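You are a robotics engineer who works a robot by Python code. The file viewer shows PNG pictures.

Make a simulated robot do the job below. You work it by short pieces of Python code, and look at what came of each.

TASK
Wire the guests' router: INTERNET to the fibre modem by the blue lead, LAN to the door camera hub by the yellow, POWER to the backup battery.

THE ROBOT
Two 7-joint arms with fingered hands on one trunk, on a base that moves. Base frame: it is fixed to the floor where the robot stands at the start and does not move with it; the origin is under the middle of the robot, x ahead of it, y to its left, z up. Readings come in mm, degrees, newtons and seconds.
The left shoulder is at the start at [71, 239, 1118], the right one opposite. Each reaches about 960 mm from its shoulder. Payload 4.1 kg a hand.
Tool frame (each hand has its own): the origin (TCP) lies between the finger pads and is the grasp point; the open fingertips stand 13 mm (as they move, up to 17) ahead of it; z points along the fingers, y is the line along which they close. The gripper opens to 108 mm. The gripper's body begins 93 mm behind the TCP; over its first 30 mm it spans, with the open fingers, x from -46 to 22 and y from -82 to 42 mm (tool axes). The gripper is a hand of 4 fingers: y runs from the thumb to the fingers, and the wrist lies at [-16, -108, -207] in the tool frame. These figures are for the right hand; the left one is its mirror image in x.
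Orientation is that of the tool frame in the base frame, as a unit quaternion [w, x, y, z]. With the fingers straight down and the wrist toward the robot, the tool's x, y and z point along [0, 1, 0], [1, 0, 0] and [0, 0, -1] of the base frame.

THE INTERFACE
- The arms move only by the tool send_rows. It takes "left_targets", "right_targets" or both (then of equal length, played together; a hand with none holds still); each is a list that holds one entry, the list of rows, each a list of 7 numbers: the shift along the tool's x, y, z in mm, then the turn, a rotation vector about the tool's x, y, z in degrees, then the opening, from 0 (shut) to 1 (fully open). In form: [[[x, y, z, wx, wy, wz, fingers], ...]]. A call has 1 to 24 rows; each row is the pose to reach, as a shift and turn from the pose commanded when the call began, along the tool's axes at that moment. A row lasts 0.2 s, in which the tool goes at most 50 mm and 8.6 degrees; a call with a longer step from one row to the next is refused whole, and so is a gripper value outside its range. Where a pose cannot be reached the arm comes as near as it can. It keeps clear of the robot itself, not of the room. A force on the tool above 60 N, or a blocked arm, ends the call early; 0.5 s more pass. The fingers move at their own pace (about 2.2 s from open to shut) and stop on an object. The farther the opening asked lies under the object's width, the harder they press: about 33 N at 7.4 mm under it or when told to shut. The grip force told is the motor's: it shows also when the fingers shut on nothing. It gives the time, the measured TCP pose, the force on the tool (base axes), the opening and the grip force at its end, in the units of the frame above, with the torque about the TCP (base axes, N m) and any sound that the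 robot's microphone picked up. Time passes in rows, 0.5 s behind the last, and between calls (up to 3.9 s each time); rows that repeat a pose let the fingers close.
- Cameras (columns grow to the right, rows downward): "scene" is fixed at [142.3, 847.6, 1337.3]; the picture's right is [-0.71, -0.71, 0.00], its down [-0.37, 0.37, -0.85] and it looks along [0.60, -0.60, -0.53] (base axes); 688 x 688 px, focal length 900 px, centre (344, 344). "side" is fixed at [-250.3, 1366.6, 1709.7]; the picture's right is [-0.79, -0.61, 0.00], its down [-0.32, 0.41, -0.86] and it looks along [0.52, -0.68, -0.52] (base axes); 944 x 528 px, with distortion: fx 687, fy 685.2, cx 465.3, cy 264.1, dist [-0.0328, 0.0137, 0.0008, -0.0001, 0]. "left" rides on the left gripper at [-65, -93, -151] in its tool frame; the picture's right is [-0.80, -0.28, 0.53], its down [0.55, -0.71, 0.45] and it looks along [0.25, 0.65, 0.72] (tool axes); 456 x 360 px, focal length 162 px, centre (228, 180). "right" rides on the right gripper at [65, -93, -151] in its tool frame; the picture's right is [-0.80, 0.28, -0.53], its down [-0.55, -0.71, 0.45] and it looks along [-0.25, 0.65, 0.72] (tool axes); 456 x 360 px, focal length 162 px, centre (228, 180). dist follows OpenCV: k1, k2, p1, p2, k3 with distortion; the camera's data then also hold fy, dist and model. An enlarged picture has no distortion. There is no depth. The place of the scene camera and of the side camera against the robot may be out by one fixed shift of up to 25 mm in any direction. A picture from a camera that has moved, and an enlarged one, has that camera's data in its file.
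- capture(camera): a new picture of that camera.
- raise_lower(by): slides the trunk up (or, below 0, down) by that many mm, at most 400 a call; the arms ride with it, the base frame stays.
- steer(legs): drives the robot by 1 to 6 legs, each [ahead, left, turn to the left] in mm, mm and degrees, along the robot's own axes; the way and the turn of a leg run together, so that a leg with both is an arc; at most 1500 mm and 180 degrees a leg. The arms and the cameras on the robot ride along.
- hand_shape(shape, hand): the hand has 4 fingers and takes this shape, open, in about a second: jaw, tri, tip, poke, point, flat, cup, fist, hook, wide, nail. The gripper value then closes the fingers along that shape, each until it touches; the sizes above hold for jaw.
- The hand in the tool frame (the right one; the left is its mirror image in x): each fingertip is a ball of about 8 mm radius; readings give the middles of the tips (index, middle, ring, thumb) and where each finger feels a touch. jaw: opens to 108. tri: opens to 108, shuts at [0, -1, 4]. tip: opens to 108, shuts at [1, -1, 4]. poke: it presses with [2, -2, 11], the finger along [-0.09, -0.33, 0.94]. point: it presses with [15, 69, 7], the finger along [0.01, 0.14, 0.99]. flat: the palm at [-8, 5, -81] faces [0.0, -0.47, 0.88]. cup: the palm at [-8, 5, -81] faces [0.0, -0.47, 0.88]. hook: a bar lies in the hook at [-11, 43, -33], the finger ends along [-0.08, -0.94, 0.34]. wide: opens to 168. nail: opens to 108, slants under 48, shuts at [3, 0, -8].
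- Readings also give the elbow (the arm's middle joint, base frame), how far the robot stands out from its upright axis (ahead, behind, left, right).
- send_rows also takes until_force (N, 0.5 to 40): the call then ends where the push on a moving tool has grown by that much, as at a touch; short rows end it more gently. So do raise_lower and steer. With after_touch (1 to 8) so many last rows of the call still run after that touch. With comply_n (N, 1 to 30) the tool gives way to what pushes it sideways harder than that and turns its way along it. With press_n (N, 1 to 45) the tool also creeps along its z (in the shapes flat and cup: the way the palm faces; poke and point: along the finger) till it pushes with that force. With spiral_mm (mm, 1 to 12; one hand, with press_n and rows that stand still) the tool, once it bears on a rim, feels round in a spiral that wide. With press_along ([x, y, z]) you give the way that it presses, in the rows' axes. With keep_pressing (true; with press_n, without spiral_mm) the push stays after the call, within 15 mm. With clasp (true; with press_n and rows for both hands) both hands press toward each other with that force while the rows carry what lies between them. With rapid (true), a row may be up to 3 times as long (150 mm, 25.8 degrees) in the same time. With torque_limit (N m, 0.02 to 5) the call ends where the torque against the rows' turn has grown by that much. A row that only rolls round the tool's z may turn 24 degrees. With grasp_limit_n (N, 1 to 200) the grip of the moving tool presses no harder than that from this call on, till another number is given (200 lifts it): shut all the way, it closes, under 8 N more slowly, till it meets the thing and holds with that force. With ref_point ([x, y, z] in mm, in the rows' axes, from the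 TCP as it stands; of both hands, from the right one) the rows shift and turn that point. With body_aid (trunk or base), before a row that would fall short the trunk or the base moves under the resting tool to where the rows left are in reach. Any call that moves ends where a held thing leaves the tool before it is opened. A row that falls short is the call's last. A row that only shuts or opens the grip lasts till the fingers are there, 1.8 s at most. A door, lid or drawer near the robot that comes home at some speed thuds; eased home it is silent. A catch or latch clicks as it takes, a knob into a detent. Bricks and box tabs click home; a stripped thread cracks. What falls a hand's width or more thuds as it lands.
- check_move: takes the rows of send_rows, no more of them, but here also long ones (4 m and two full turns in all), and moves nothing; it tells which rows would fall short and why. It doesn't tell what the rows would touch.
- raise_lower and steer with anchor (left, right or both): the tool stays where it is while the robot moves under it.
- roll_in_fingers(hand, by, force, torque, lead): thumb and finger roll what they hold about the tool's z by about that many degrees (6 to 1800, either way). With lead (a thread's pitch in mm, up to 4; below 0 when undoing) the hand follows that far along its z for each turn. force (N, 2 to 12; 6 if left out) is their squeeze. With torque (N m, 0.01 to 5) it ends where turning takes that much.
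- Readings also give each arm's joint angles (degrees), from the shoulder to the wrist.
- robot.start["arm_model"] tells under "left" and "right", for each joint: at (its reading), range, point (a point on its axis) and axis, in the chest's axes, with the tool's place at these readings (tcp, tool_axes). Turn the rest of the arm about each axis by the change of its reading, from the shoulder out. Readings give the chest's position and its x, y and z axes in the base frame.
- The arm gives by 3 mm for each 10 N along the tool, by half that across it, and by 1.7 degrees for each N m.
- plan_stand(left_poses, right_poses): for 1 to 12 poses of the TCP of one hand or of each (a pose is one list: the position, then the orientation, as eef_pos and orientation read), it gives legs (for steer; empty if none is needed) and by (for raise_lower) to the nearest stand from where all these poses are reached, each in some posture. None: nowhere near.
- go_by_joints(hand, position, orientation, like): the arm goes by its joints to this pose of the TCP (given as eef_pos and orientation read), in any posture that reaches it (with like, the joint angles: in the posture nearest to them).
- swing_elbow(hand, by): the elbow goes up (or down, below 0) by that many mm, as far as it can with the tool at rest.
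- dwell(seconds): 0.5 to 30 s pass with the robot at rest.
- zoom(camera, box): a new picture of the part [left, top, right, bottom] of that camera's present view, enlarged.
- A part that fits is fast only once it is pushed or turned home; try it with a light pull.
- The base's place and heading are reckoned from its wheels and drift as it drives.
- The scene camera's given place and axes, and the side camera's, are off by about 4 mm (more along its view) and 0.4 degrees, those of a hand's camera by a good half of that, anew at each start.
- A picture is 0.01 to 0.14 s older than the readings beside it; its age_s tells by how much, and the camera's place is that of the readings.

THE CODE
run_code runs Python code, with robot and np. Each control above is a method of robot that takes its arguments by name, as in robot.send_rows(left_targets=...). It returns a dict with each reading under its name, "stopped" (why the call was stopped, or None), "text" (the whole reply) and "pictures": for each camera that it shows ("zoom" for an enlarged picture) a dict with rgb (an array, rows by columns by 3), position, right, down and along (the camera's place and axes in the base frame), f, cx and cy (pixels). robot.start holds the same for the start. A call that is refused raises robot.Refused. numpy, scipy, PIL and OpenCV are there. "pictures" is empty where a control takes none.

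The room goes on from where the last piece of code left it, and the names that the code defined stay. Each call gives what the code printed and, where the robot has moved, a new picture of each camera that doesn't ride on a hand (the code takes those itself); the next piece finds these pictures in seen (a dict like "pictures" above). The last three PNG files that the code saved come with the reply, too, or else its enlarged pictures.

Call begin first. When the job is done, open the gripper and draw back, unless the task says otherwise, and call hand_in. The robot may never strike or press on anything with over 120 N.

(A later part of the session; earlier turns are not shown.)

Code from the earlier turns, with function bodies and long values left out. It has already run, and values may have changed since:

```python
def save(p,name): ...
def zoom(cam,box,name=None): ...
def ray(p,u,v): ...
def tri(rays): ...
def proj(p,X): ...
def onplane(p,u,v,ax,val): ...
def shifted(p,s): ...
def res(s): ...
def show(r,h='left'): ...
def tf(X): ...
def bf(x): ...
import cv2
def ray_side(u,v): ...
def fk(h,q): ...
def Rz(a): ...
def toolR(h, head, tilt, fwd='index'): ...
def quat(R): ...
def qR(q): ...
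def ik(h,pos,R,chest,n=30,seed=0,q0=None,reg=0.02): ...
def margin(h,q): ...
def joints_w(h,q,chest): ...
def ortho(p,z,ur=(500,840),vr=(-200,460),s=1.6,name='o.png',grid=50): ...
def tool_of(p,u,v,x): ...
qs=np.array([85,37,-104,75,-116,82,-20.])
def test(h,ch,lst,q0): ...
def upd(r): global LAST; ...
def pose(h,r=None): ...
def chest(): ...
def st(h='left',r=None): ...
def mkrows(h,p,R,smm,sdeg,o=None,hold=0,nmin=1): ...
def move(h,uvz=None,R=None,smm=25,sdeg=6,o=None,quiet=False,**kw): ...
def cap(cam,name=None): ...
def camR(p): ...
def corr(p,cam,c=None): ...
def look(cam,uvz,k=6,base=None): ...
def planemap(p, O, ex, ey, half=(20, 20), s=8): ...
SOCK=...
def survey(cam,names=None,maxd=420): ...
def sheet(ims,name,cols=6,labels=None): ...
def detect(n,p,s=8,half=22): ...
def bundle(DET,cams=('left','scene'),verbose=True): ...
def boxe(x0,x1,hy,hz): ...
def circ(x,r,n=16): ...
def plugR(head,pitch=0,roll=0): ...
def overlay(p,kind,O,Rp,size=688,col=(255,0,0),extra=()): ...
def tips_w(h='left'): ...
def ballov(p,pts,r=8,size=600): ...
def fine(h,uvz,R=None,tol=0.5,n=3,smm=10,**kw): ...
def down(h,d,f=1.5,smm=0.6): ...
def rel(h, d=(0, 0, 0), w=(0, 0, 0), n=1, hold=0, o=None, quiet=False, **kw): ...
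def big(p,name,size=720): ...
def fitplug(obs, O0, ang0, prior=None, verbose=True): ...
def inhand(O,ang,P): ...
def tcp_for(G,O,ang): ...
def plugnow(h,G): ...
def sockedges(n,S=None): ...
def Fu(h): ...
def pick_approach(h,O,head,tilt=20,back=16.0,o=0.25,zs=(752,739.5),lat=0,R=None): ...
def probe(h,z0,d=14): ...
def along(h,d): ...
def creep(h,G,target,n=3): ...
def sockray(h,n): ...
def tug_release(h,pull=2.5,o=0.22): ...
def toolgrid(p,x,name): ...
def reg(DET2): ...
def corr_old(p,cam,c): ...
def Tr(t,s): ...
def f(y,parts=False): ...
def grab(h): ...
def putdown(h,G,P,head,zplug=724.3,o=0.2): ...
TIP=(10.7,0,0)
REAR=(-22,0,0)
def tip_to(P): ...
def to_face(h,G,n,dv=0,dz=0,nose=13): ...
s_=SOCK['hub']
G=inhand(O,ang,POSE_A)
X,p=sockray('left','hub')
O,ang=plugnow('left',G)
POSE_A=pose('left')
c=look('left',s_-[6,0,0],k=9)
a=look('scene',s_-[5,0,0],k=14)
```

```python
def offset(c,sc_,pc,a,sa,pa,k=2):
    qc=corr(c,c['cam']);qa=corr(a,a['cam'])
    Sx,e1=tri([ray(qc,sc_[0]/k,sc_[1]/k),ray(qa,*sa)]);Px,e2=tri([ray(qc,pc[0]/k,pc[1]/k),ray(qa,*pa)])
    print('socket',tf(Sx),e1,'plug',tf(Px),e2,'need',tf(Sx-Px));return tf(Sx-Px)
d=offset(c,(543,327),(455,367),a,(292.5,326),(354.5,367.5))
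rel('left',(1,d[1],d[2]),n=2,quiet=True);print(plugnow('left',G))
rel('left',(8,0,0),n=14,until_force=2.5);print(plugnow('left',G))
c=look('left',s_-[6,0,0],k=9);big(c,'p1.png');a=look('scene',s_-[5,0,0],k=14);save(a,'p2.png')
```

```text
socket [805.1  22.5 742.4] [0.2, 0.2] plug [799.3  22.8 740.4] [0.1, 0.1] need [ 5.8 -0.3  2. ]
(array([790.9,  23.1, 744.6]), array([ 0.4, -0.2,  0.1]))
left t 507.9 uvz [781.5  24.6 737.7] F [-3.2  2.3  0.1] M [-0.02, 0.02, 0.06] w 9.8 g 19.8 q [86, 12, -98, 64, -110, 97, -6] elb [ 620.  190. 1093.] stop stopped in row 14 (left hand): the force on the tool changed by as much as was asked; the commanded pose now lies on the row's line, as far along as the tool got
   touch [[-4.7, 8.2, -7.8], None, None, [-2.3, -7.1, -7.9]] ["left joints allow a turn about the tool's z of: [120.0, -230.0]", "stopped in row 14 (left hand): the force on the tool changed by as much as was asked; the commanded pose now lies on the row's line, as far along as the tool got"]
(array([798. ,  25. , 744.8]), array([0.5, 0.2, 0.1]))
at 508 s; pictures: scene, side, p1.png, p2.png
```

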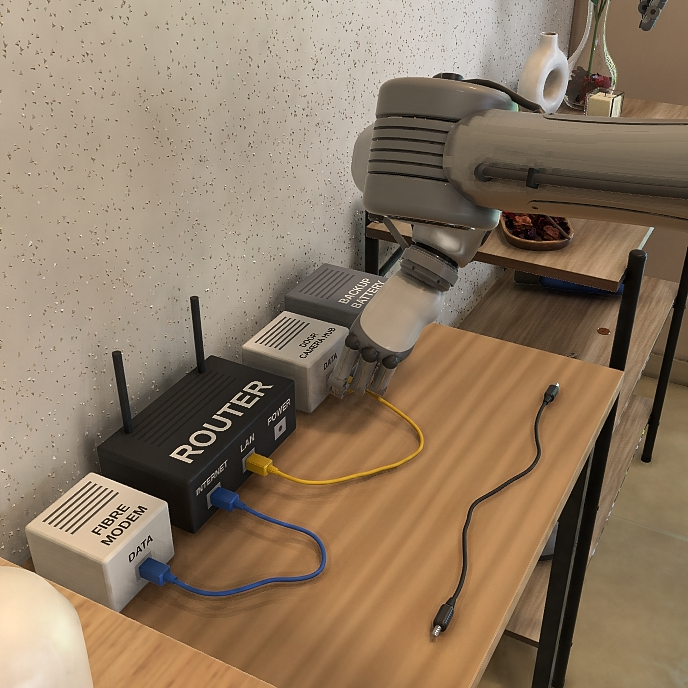

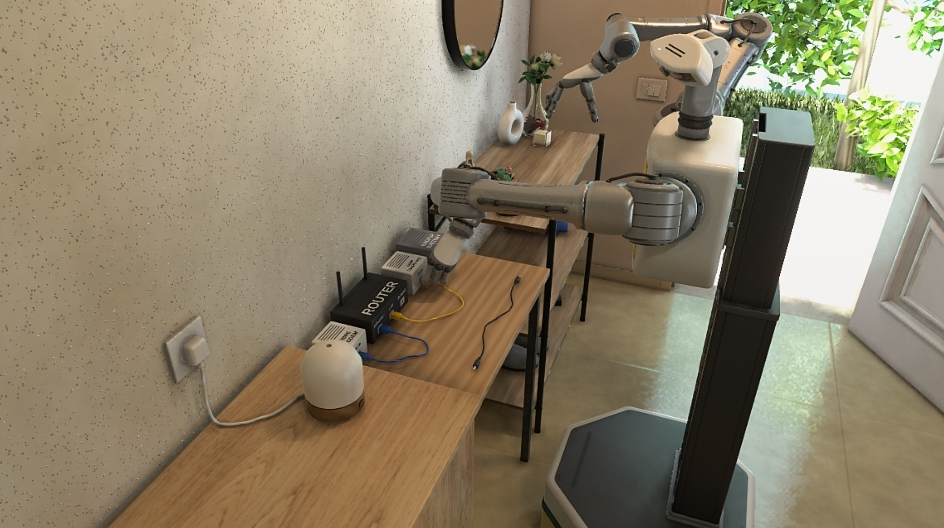

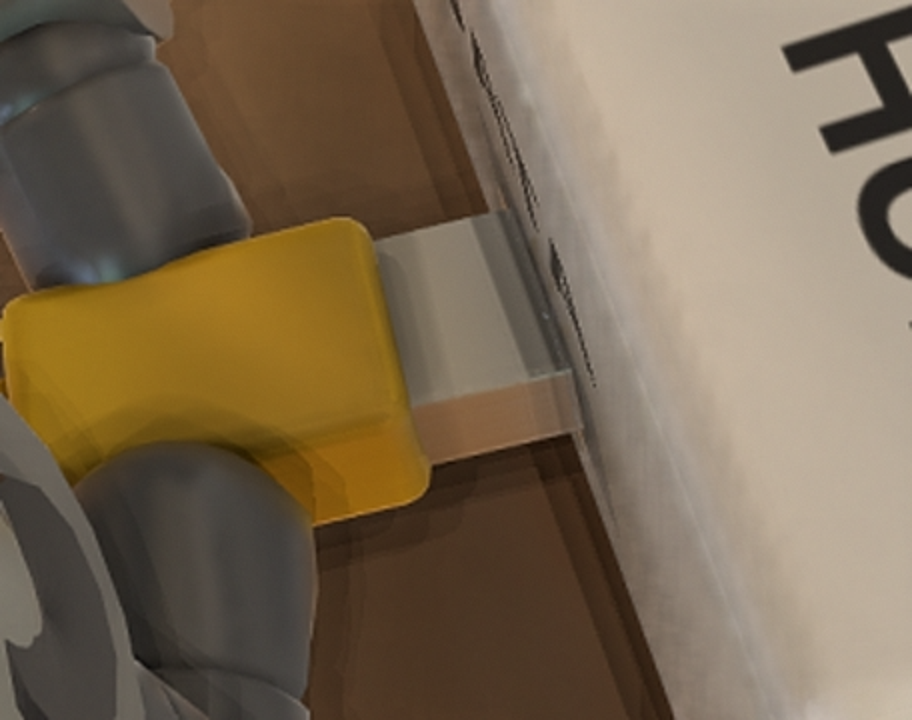

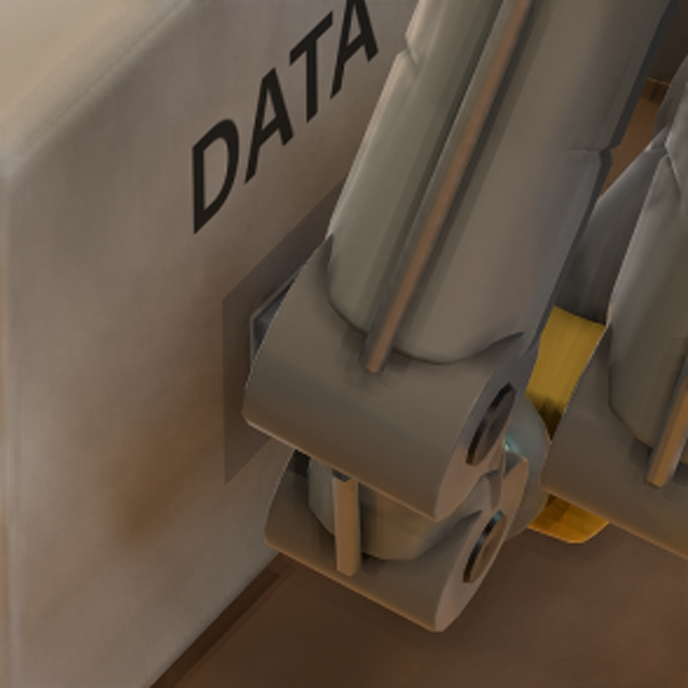

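```python
rel('left',(-0.5,-2.2,0),n=4,hold=2);print(plugnow('left',G))
c1=look('left',s_-[8,0,0],k=7)
r=rel('left',(5,0,0),n=9,until_force=7);print(plugnow('left',G))
c2=look('left',s_-[8,0,0],k=7)
sheet([cv2.resize(np.asarray(c['rgb']),None,fx=1.6,fy=1.6,interpolation=cv2.INTER_CUBIC) for c in(c1,c2)],'ov.png')
```

```text
left t 509.6 uvz [780.1  20.1 737.2] F [ 0.9  1.2 -1.2] M [-0.02, 0.02, 0.01] w 9.6 g 19.9 q [86, 11, -98, 64, -110, 97, -6] elb [ 622.  186. 1092.] stop None
   touch [[-2.5, 8.3, -6.2], None, None, [0.7, -6.1, -6.7]] ["left joints allow a turn about the tool's z of: [120.0, -220.0]"]
(array([796.7,  20.5, 744.3]), array([0.5, 0.1, 0.1]))
left t 511.9 uvz [783.5  20.3 736.3] F [-3.6  1.2  1.4] M [-0.0, -0.01, 0.03] w 9.8 g 33.0 q [86, 11, -98, 63, -110, 97, -7] elb [ 615.  186. 1093.] stop None
   touch [[-0.9, 8.3, -4.9], None, None, [1.2, -7.2, -5.1]] ["left joints allow a turn about the tool's z of: [120.0, -230.0]"]
(array([800.1,  20.7, 743.4]), array([0.4, 0.1, 0.2]))
at 512 s; pictures: scene, side, ov.png
```

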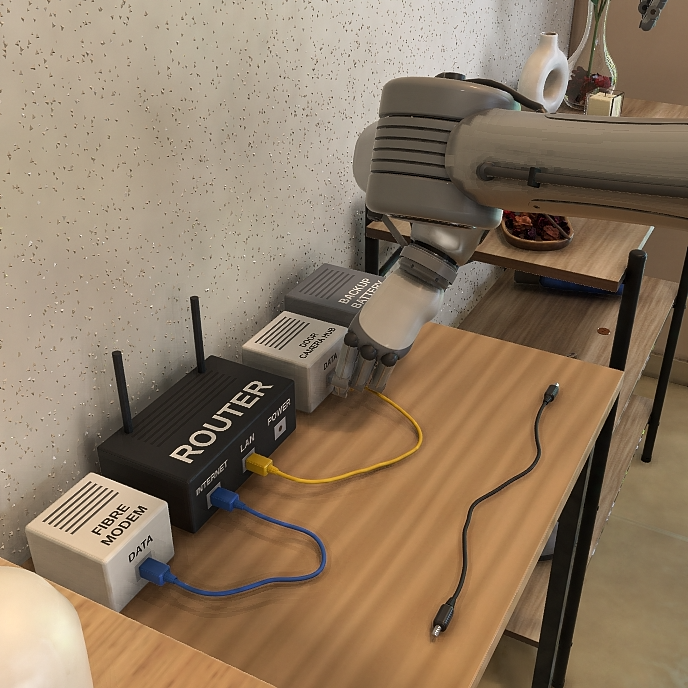

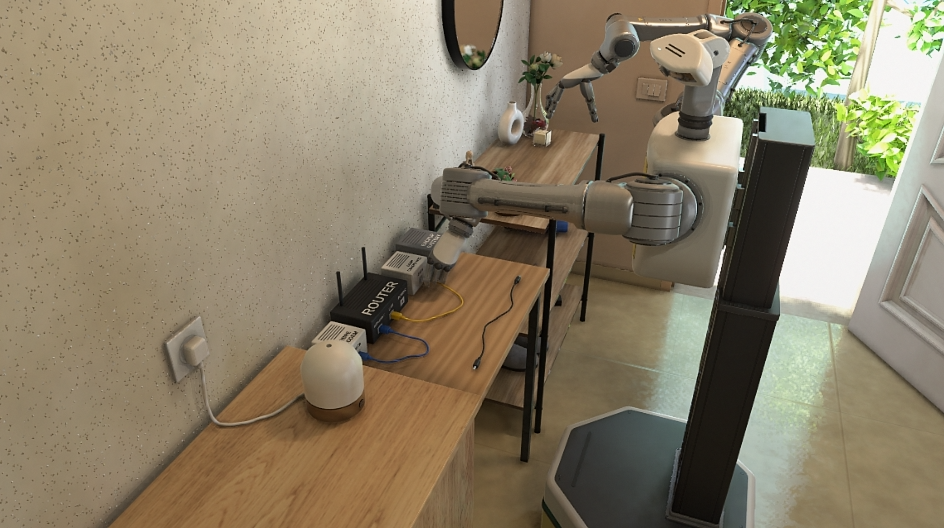

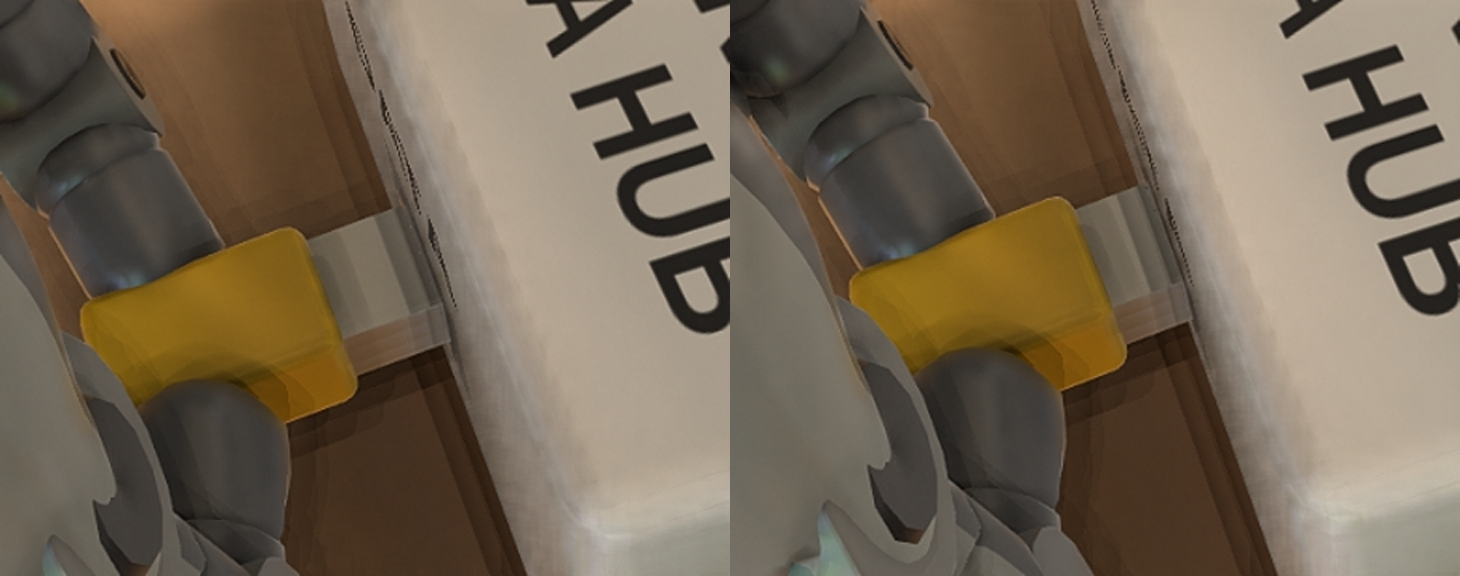

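```python
r=rel('left',(14,1.0,0.5),n=21,until_force=17);print(plugnow('left',G))
c=look('left',s_-[8,0,0],k=6);c3=look('left',s_+[-15,0,15],k=3)
sheet([c['rgb'],c3['rgb']],'ov.png')
```

```text
left t 516.6 uvz [790.7  21.1 736.3] F [-3.7  2.9  1.1] M [-0.05, -0.08, 0.01] w 10.1 g 33.3 q [86, 11, -98, 61, -110, 96, -9] elb [ 617.  184. 1090.] stop stopped in row 21 (left hand): the force on the tool changed by as much as was asked; the commanded pose now lies on the row's line, as far along as the tool got
   touch [[-1.9, 8.7, -6.2], None, None, [0.9, -6.1, -5.5]] ["left joints allow a turn about the tool's z of: [120.0, -230.0]", 'heard: snap', "stopped in row 21 (left hand): the force on the tool changed by as much as was asked; the commanded pose now lies on the row's line, as far along as the tool got"]
(array([807.2,  21.5, 743.4]), array([ 0.4, -0. ,  0.2]))
at 517 s; pictures: scene, side, ov.png
```

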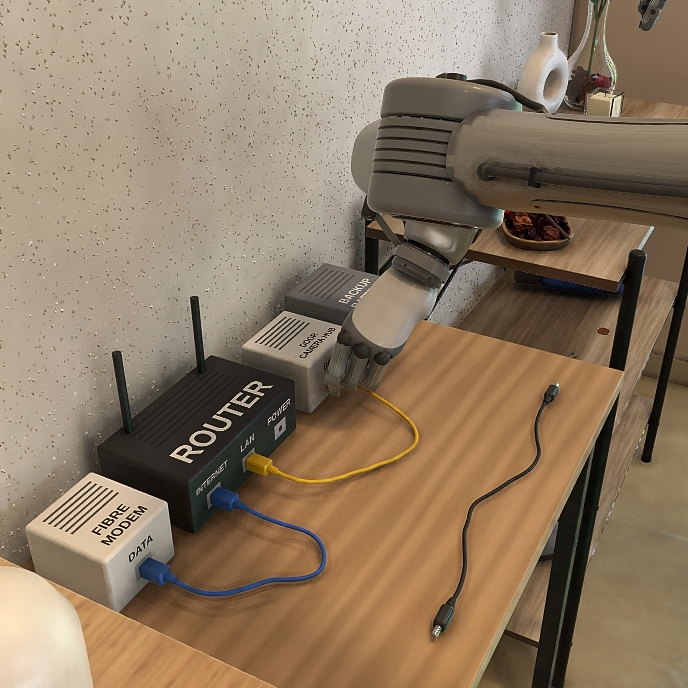

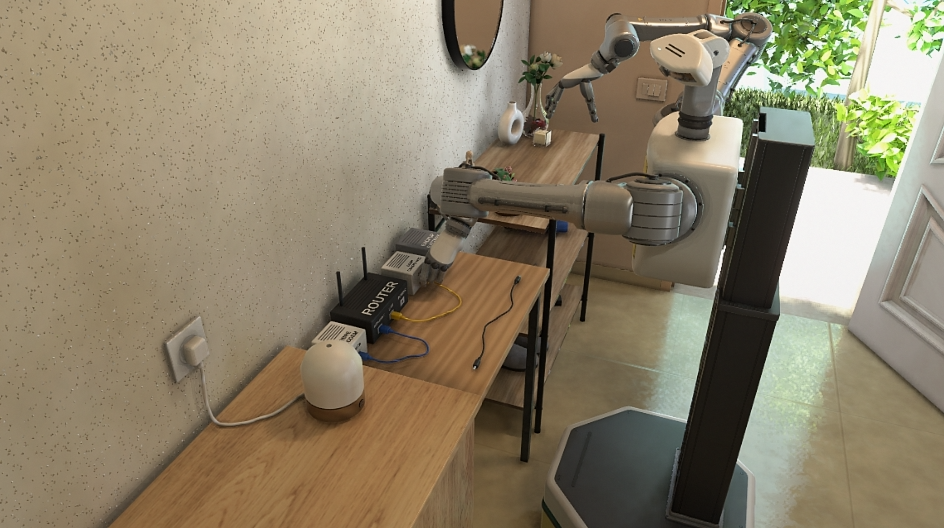

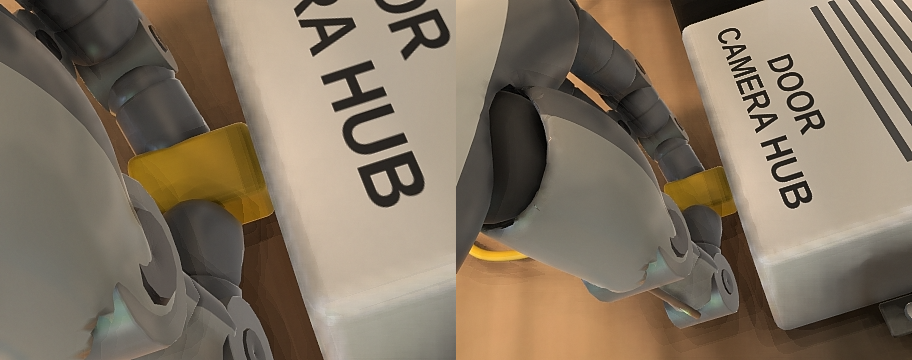

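```python
tug_release('left',o=0.21)
move('left',[680,-80,810],toolR('left',-45,17),o=0.19,quiet=True)
X=np.array([579,-100,724.])
move('left',[585,-75,762],toolR('left',-90,17))
c=look('left',X,k=8);big(c,'p1.png')
a=look('scene',X,k=10);save(a,'p2.png')
```

```text
[790.2  21.3 736.7] [-0.6  1.8  1.3]
[791.3  20.6 736.3] [ 6.2 -0.2  0.4]
left t 522.0 uvz [793.   20.4 737.3] F [-0.3  0.2  0.3] M [-0.02, 0.02, 0.0] w 22.5 g 0.1 q [86, 11, -98, 61, -110, 96, -8] elb [ 613.  184. 1092.] stop None
   touch None ["left joints allow a turn about the tool's z of: [120.0, -230.0]"]
left t 523.9 uvz [778.3  20.4 772.8] F [-0.1 -0.1  0.4] M [-0.03, -0.02, 0.0] w 22.5 g 0.0 q [89, 14, -97, 68, -108, 99, -6] elb [ 622.  194. 1118.] stop None
   touch None ["left joints allow a turn about the tool's z of: [240.0, -230.0]"]
left t 528.2 uvz [587.  -76.5 760.8] F [-0.8  0.1  0.6] M [-0.01, -0.03, 0.03] w 20.1 g 0.2 q [99, 17, -108, 119, -143, 71, -31] elb [ 622.  197. 1184.] stop None
    err 2.7 mm 0.3 deg
at 528 s; pictures: scene, side, p1.png, p2.png
```

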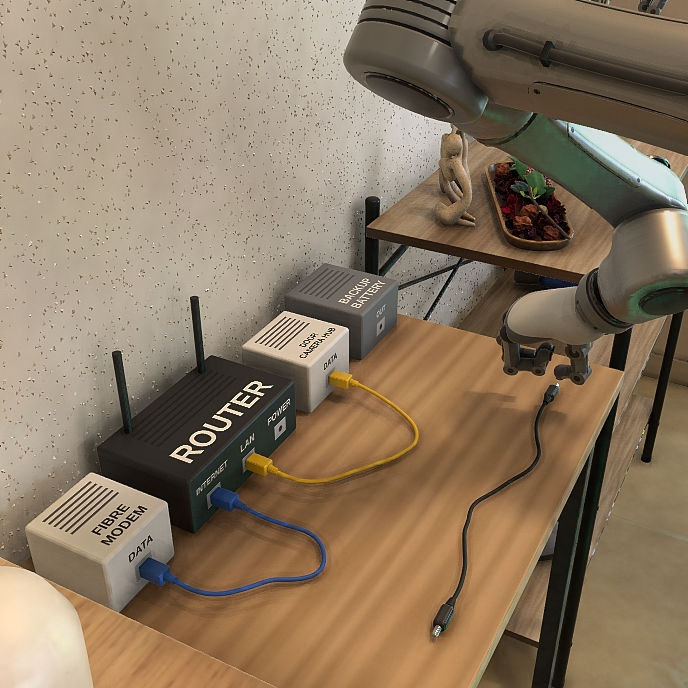

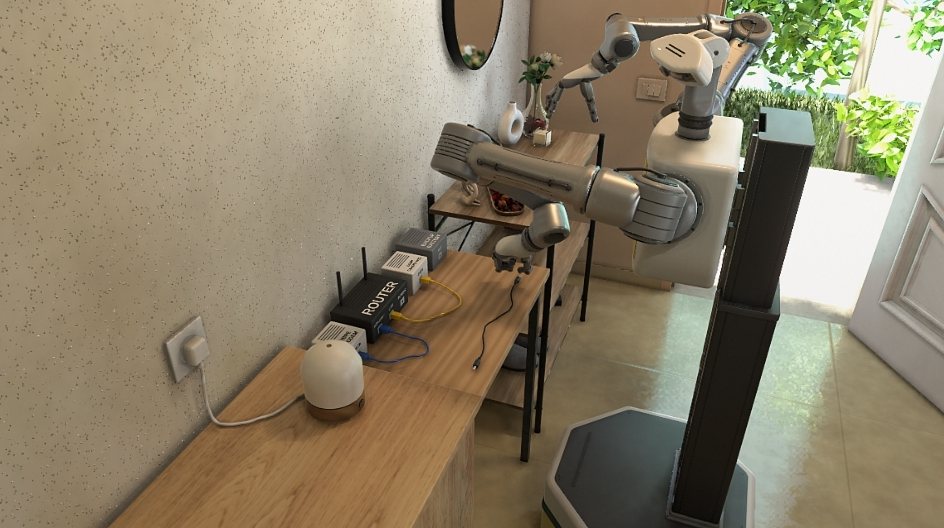

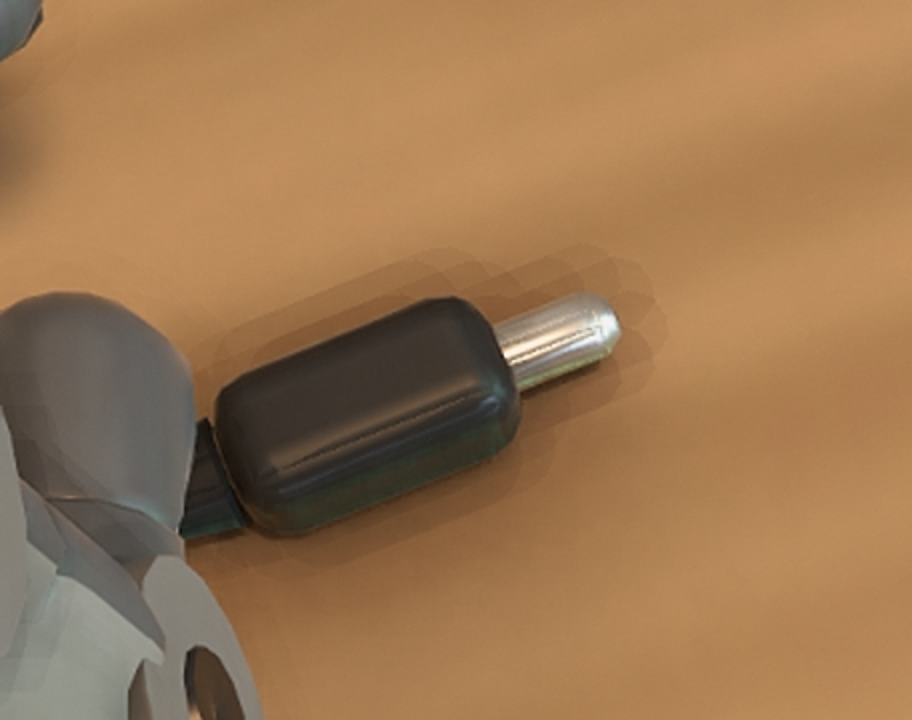

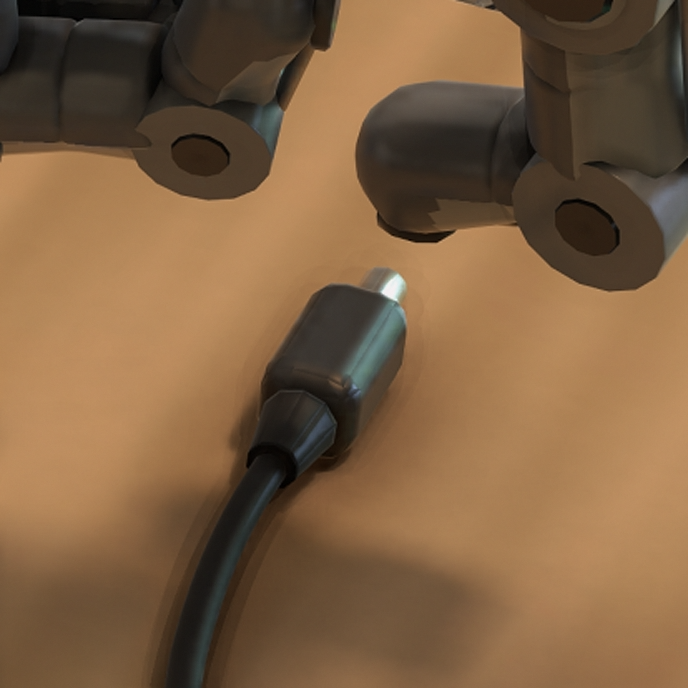

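```python
O,ang=fitplug([(c,2,{TIP:(617,322),REAR:(231,474)}),(a,1,{TIP:(390,283),REAR:(303,420)})],[579,-105,724.3],[-91,0,0],prior=[10,10,1,10,1,.1])
ov0=overlay(c,'pow',O,plugR(*ang),500)
pick_approach('left',O,ang[0],tilt=17,back=12.5,o=0.19,zs=(742,726.5))
c0=look('left',O,k=6)
if tf(pose('left')[0])[2]<722: grab('left')
c=look('left',O,k=6);sheet([ov0,overlay(c0,'pow',O,plugR(*ang),500),overlay(c,'pow',O,plugR(*ang),500)],'ov.png')
print(ik('left',bf([793,-108,738]),toolR('left',3,17),chest(),n=1,q0=qs))
```

```text
O [ 577.6 -102.5  724.6] head,pitch,roll [-90.7  -0.7  -0. ] sd [0.1 0.1 0.2 0.4 0.5 0.1] res [-1.8 -2.   0.2 -2.5  2.2  1.3  1.8  1.7 -0.1  0.2  0.3  0.  -0.7 -0. ]
left t 531.1 uvz [577.9 -89.2 725.2] F [-0.1 -0.7 -0.6] M [-0.02, 0.05, -0.08] w 20.1 g 0.1 q [95, 13, -109, 115, -146, 72, -31] elb [ 618.  177. 1147.] stop None
    iters 2 err [ 0.1  0.8 -1.3] rot [0.1, 0.04, -0.03]
left t 533.9 uvz [575.7 -90.5 720.6] F [0.9 0.1 0.1] M [-0.0, -0.01, 0.0] w 20.3 g 0.1 q [94, 12, -110, 115, -146, 72, -31] elb [ 619.  182. 1144.] stop stopped in row 12 (left hand): the force on the tool changed by as much as was asked; the commanded pose now lies on the row's line, as far along as the tool got
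   touch None
xy err [2.1 0.5 0. ]
left t 534.5 uvz [577.8 -89.7 721.4] F [ 0.4  0.3 -1. ] M [0.01, 0.03, 0.03] w 20.3 g 0.0 q [94, 13, -110, 115, -146, 71, -31] elb [ 619.  182. 1147.] stop None
   touch None ["left joints allow a turn about the tool's z of: [20.0, -320.0]"]
left t 537.4 uvz [578.3 -90.7 719.5] F [ 0.5 -0.3  4.7] M [0.01, -0.02, -0.02] w 11.5 g 6.7 q [94, 12, -110, 115, -147, 71, -31] elb [ 621.  179. 1141.] stop None
   touch [[-0.9, 7.1, -5.2], None, None, [-0.4, -5.5, -6.9]] ["left joints allow a turn about the tool's z of: [20.0, -320.0]"]
left t 538.9 uvz [578.3 -90.4 719.2] F [-1.   1.1  3.1] M [-0.01, 0.01, 0.03] w 9.7 g 19.7 q [94, 12, -110, 115, -147, 71, -31] elb [ 621.  179. 1141.] stop None
   touch [[-0.5, 6.3, -6.5], None, None, [0.0, -5.7, -5.9]] ["left joints allow a turn about the tool's z of: [20.0, -320.0]"]
[array([  88.2,  -13.1, -100.8,   24.4, -103.5,   94.9,  -24.9])]
at 539 s; pictures: scene, side, ov.png
```

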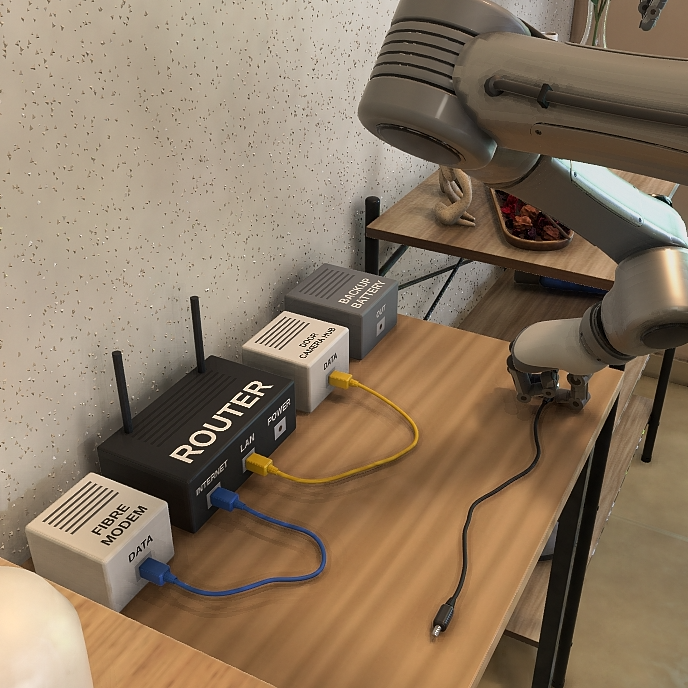

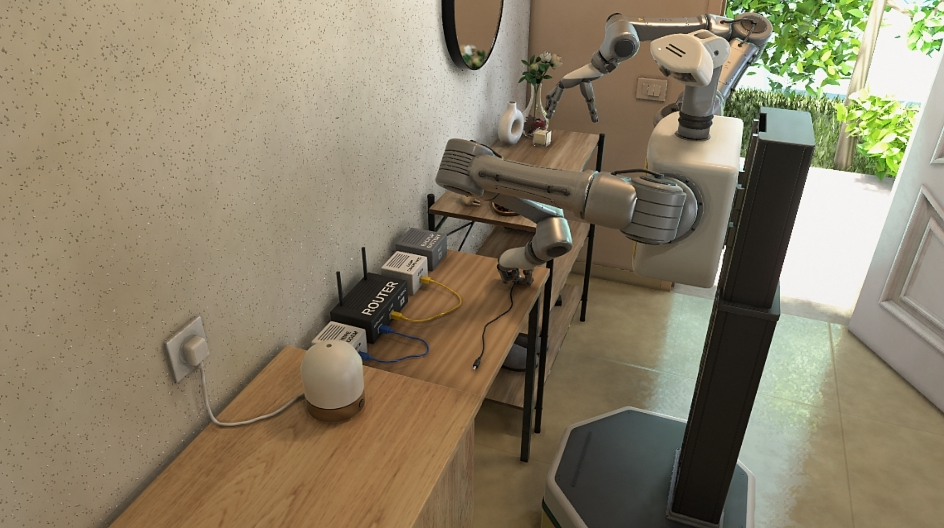

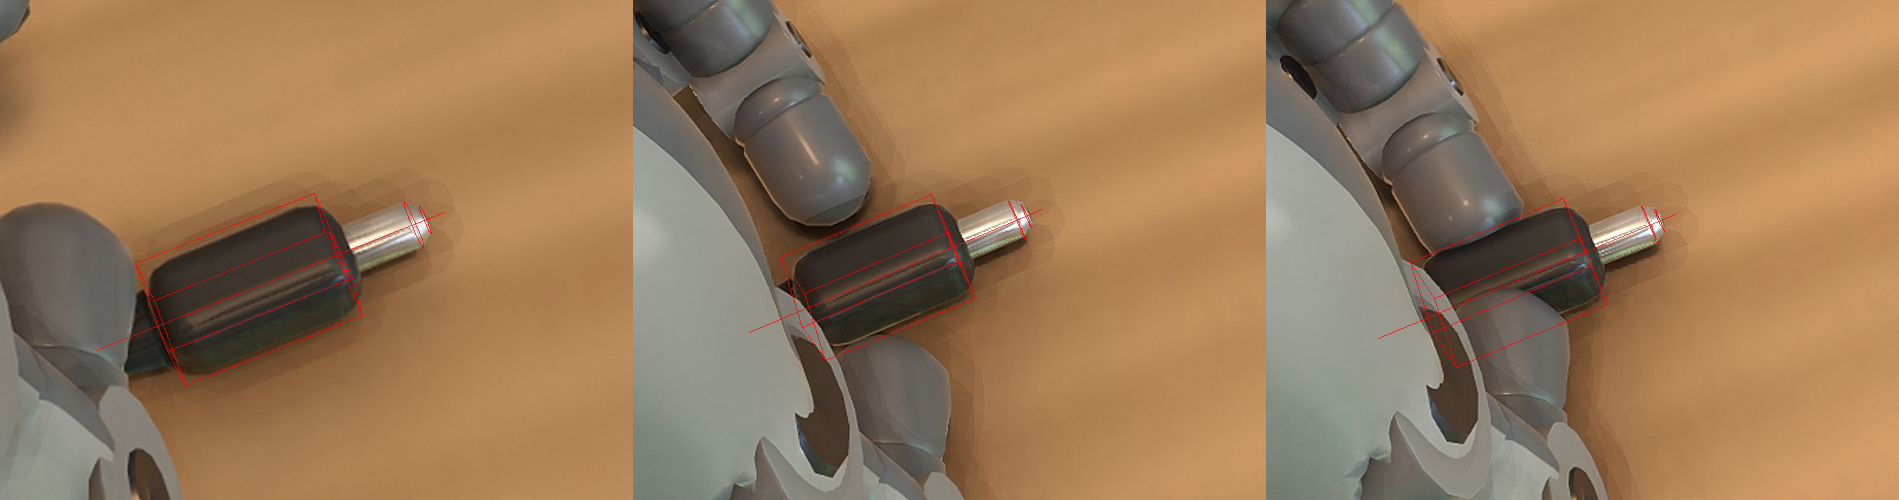

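```python
G=inhand(O,[ang[0],0,0],pose('left'))
rel('left',(2,0,28),n=6,hold=1,quiet=True);rel('left',hold=2,grasp_limit_n=200)
r=upd(robot.steer(legs=[[10,-50,0]]));print(r['robot x, y, heading'],tf(r['chest position']),r['stopped']);st()
s_=SOCK['bat']
move('left',*tcp_for(G,[680,-135,756],[-45,0,0]),smm=7,sdeg=4)
move('left',*tcp_for(G,[765,-108,746],[4,0,0]),smm=6,sdeg=4)
O,ang=plugnow('left',G);POSE_A=pose('left');print(O,ang)
a=look('scene',O+[3,0,0],k=12);c=look('left',O+[-3,0,0],k=8)
save(a,'p2.png');big(c,'p1.png')
```

```text
left t 541.9 uvz [580.9 -89.8 746.9] F [-0.1 -0.4 -0.7] M [-0.01, -0.04, 0.04] w 7.6 g 14.9 q [97, 14, -108, 117, -144, 71, -32] elb [ 620.  184. 1167.] stop None
   touch [[-1.2, 6.6, -7.7], None, None, [-0.8, -4.9, -7.3]] ["left joints allow a turn about the tool's z of: [30.0, -280.0]"]
[163.5, 7.2, 16.5] [ 163.4  -41.9 1124.1] None
left t 543.5 uvz [ 590.2 -139.   746.2] F [ 0.3  0.7 -0.9] M [-0.01, -0.02, 0.02] w 8.3 g 15.4 q [97, 14, -108, 117, -144, 71, -32] elb [ 630.  134. 1170.] stop None
left t 546.4 uvz [ 671.2 -125.7  750.5] F [-0.6  0.6 -0.4] M [0.03, -0.04, 0.02] w 7.8 g 15.0 q [92, 10, -100, 96, -124, 90, -18] elb [ 628.  117. 1127.] stop None
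    err 0.6 mm 0.4 deg
left t 549.9 uvz [ 753.3 -108.5  742. ] F [-0.9  0.3 -0.4] M [0.02, 0.02, -0.03] w 8.6 g 14.8 q [86, 1, -93, 55, -110, 103, -8] elb [ 608.   71. 1074.] stop None
    err 1.4 mm 0.6 deg
[ 765.4 -108.2  747.4] [4.1 0.3 0.6]
at 550 s; pictures: scene, side, p2.png, p1.png
```

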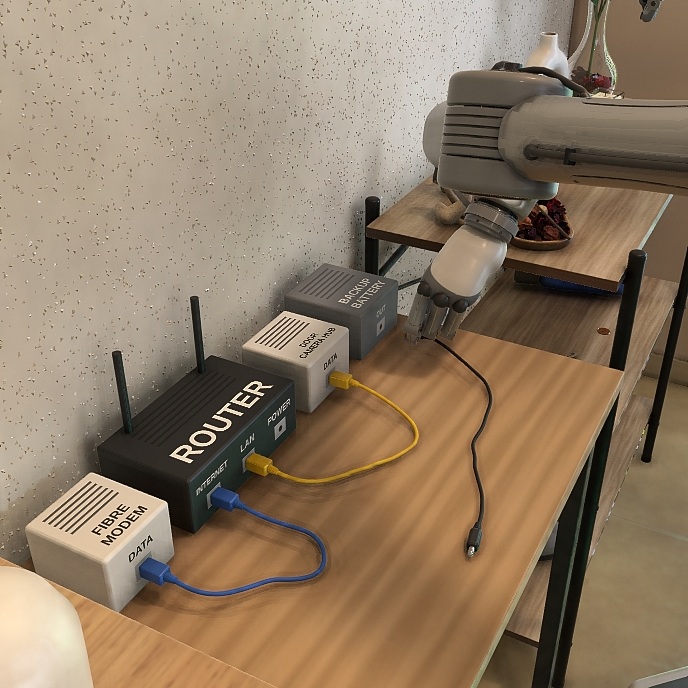

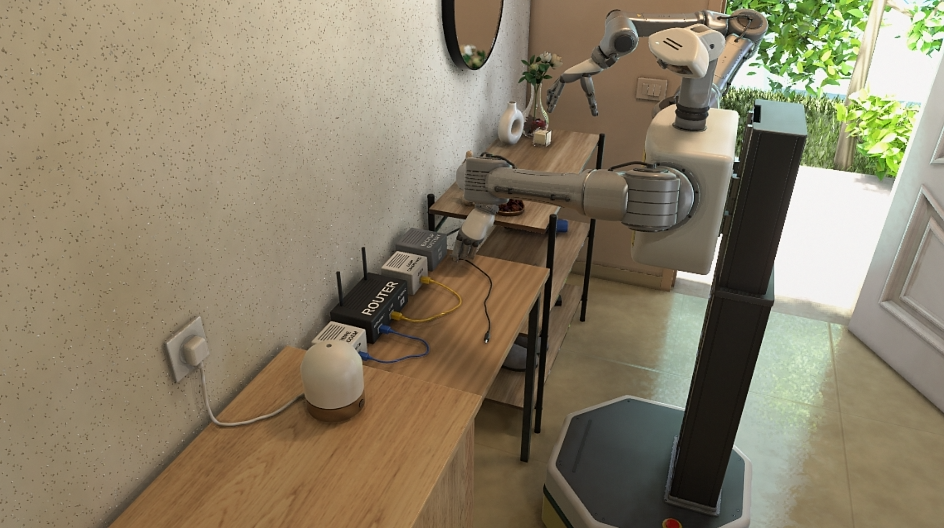

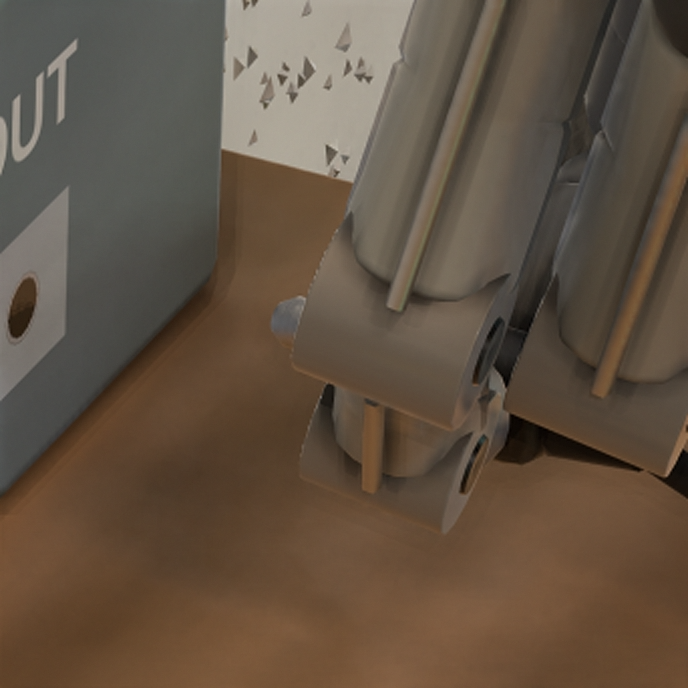

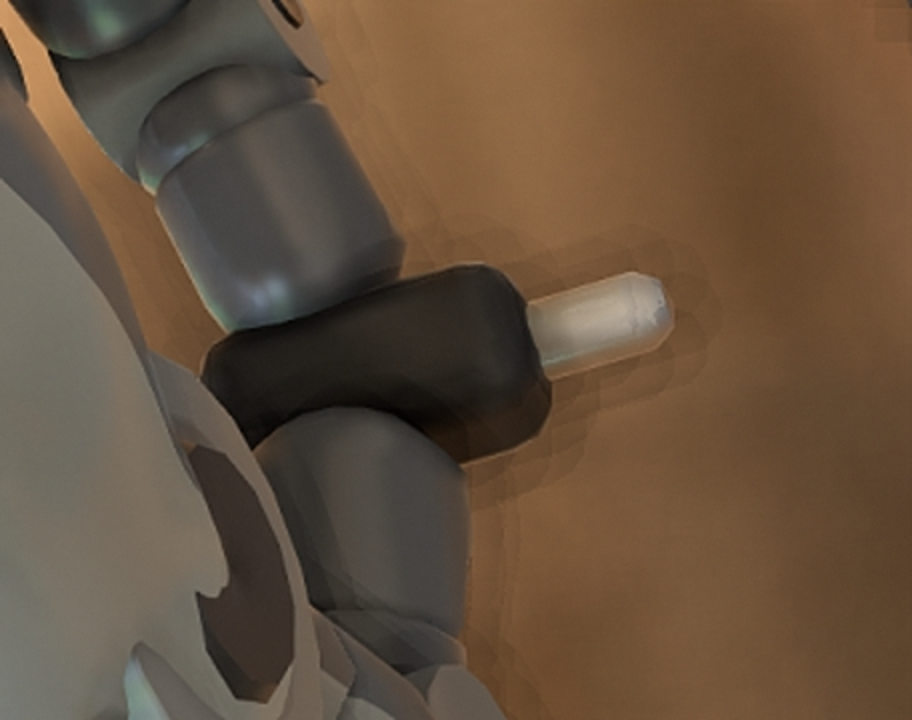

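```python
O1,ang1=fitplug([(c,2,{TIP:(670,304),(0.3,0,0):(537,341),REAR:(232,429)}),(a,1,{TIP:(274,318)})],O,ang,prior=[4,2,2,10,3,.1])
sheet([overlay(a,'pow',O1,plugR(*ang1),500),overlay(c,'pow',O1,plugR(*ang1),500)],'ov.png')
G=inhand(O1,ang1,POSE_A)
move('left',*tcp_for(G,s_+[-30,0,0],[0,0,0]),smm=3,sdeg=2)
creep('left',G,s_+[-22,0,0]);creep('left',G,s_+[-16,0,0])
c=look('left',s_-[6,0,0],k=9);big(c,'p1.png');a=look('scene',s_-[5,0,0],k=16);save(a,'p2.png')
```

```text
O [ 767.3 -108.9  746.8] head,pitch,roll [-5.9  3.7  0.6] sd [0.1 0.2 0.3 0.8 1.3 0.1] res [ 2.2 -0.9 -1.8  0.7 -0.2 -0.   0.3  0.2  0.5 -0.4 -0.3 -1.   1.1  0. ]
left t 551.3 uvz [ 763.  -109.6  737. ] F [ 0.6 -0.9 -0.6] M [0.0, 0.01, 0.0] w 8.5 g 15.2 q [84, -2, -92, 46, -108, 104, -12] elb [ 602.   58. 1065.] stop None
    err 2.5 mm 0.2 deg
plug [ 782.1 -107.9  742.7] [-0.   0.1 -0.1] F [-0.5 -0.4 -0.3] None
plug [ 789.1 -109.4  741.1] [-0.   0.1 -0.1] F [ 0.  -0.2  0.7] None
at 554 s; pictures: scene, side, ov.png, p1.png, p2.png
```

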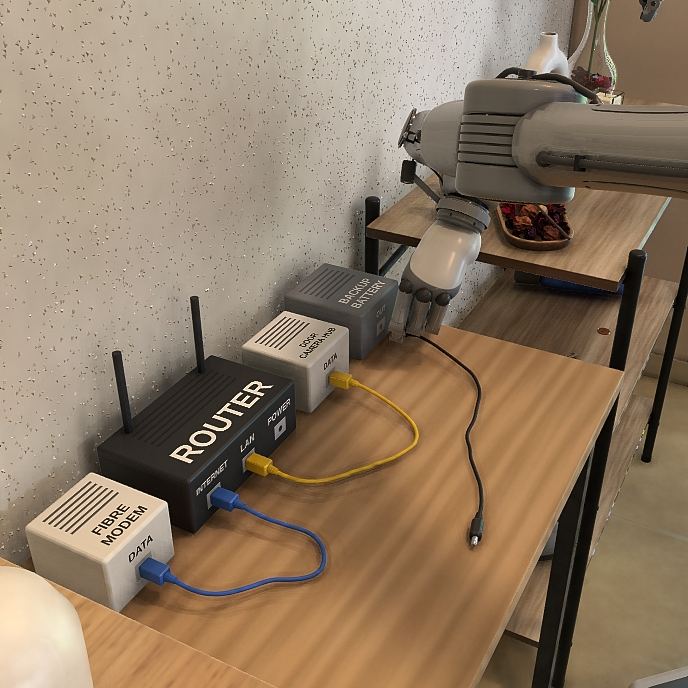

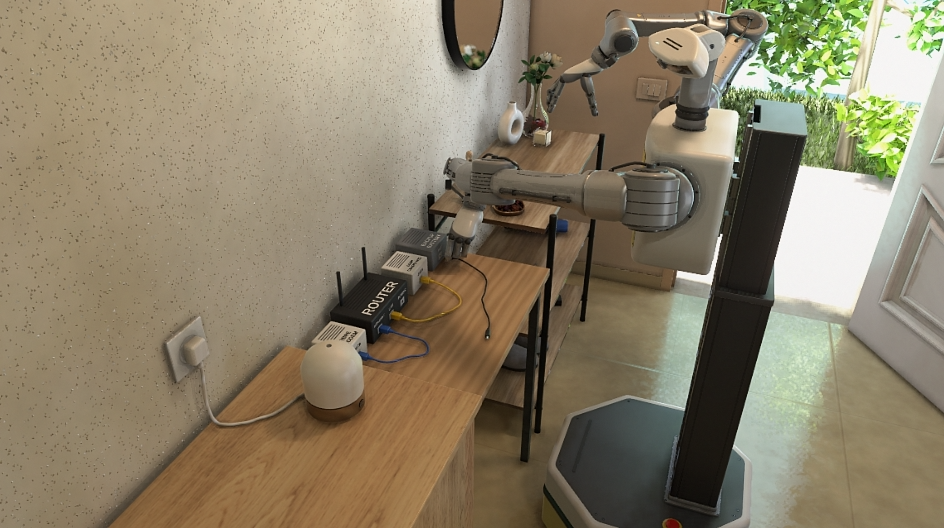

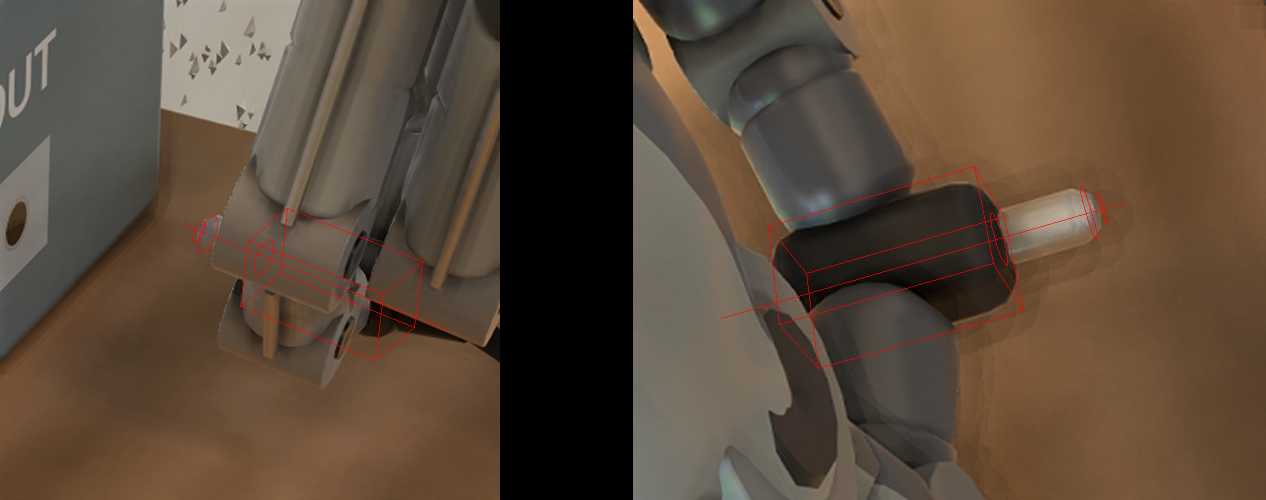

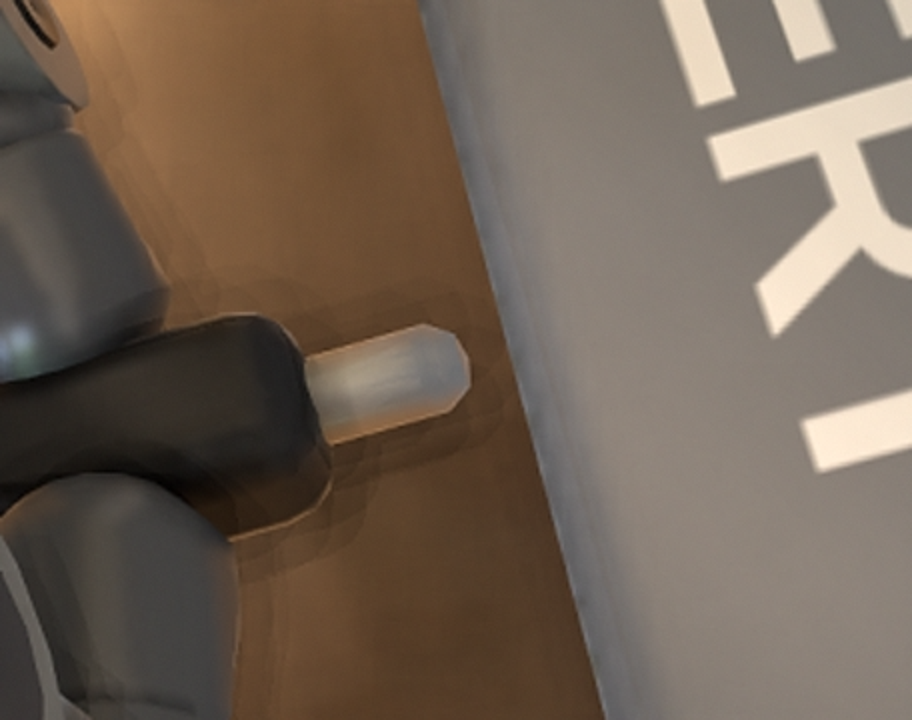

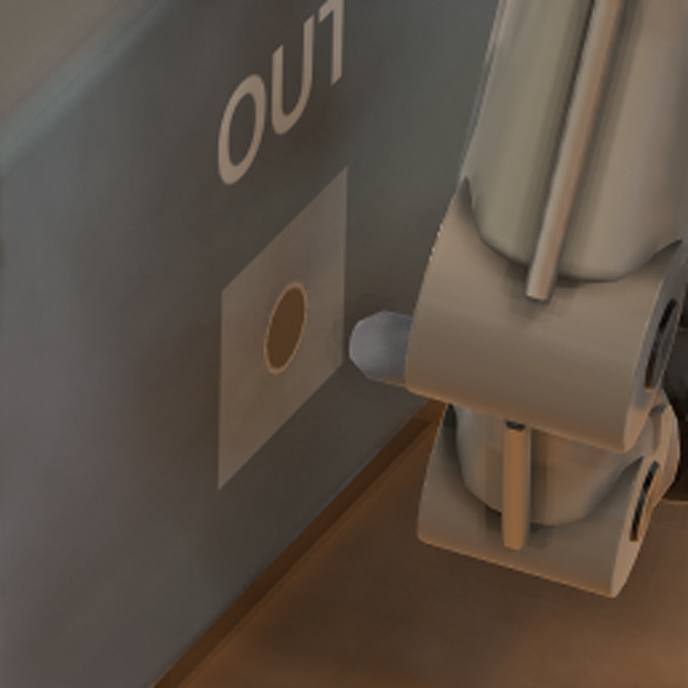

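```python
qc=corr(c,'left');qa=corr(a,'scene')
Px,e=tri([ray(qc,466/2,359/2),ray(qa,360,341)]);print('tip',tf(Px),e,'socket map',s_,'scene px of map socket',proj(qa,bf(s_)))
d=proj(qa,bf(s_-[10,0,0]))-proj(qa,bf(s_));print('u axis slope in scene',np.degrees(np.arctan2(d[1],d[0])))
d=proj(qc,bf(s_-[5,0,0]))-proj(qc,bf(s_-[15,0,0]));print('u axis slope in left',np.degrees(np.arctan2(d[1],d[0])))
c3=look('left',s_+[-20,-10,15],k=2.5)
O,ang=plugnow('left',G)
sheet([overlay(c3,'pow',O,plugR(*ang),700,extra=sockedges('bat')+[(np.array([805,-160,742]),np.array([805,-50,742])),(np.array([805,-160,775]),np.array([805,-50,775]))])],'ov.png')
p_,R_=pose('left');print('thumb knuckle front',tf(p_+R_@[-12,-45,-18]),'MCP',tf(p_+R_@[-14,-45,-55]),'index PIP',tf(p_+R_@[-20,45,-38]))
```

```text
tip [ 799.6 -108.2  742.5] [0.2, 0.2] socket map [ 805.2 -107.9  742.1] scene px of map socket [291.6 329.4]
u axis slope in scene 15.086359060775601
u axis slope in left -15.95835276218886
thumb knuckle front [ 789.9 -153.6  757.1] MCP [ 783.3 -155.1  793.6] index PIP [777.6 -64.6 779.2]
at 554 s; pictures: ov.png
```

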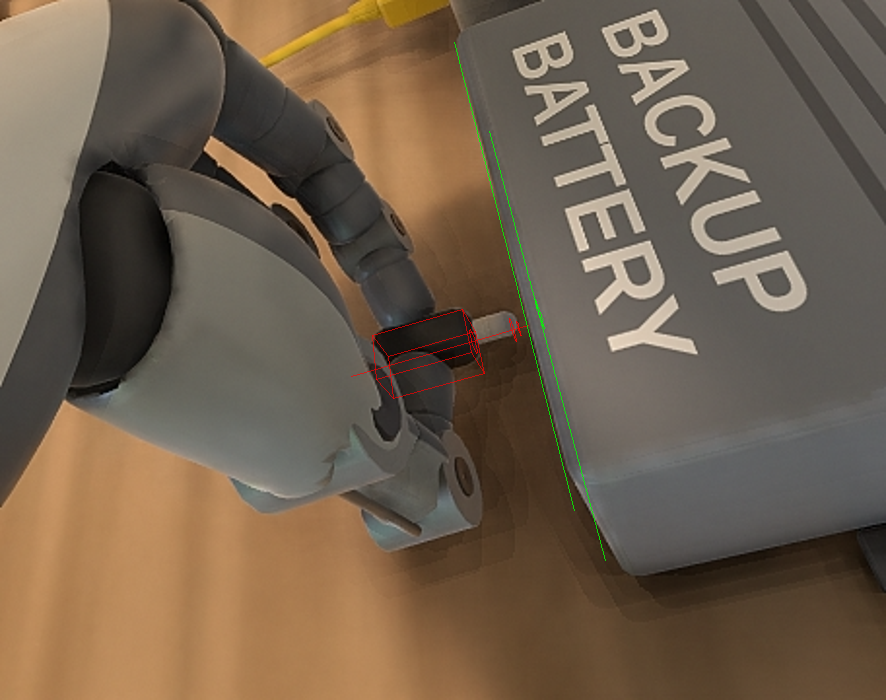

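```python
ang2=np.array([1.5,-2.5,0]);O2=tf(Px)-plugR(*ang2)@np.array(TIP)
G=inhand(O2,ang2,pose('left'))
move('left',*tcp_for(G,s_+[-17.5,0,0],[0,0,0]),smm=1,sdeg=1)
creep('left',G,s_+[-14,0,0])
c=look('left',s_-[6,0,0],k=9);big(c,'p1.png');a=look('scene',s_-[5,0,0],k=16);save(a,'p2.png')
```

```text
left t 554.5 uvz [ 772.7 -109.2  736.7] F [ 0.1 -0.   0.3] M [0.0, -0.03, -0.01] w 8.5 g 14.6 q [85, -1, -92, 46, -109, 102, -11] elb [ 608.   61. 1066.] stop None
    err 1.5 mm 0.3 deg
plug [ 792.7 -107.   740.4] [ 0.2 -0.4 -0.2] F [-0.2 -0.  -0.6] None
at 556 s; pictures: scene, side, p1.png, p2.png
```

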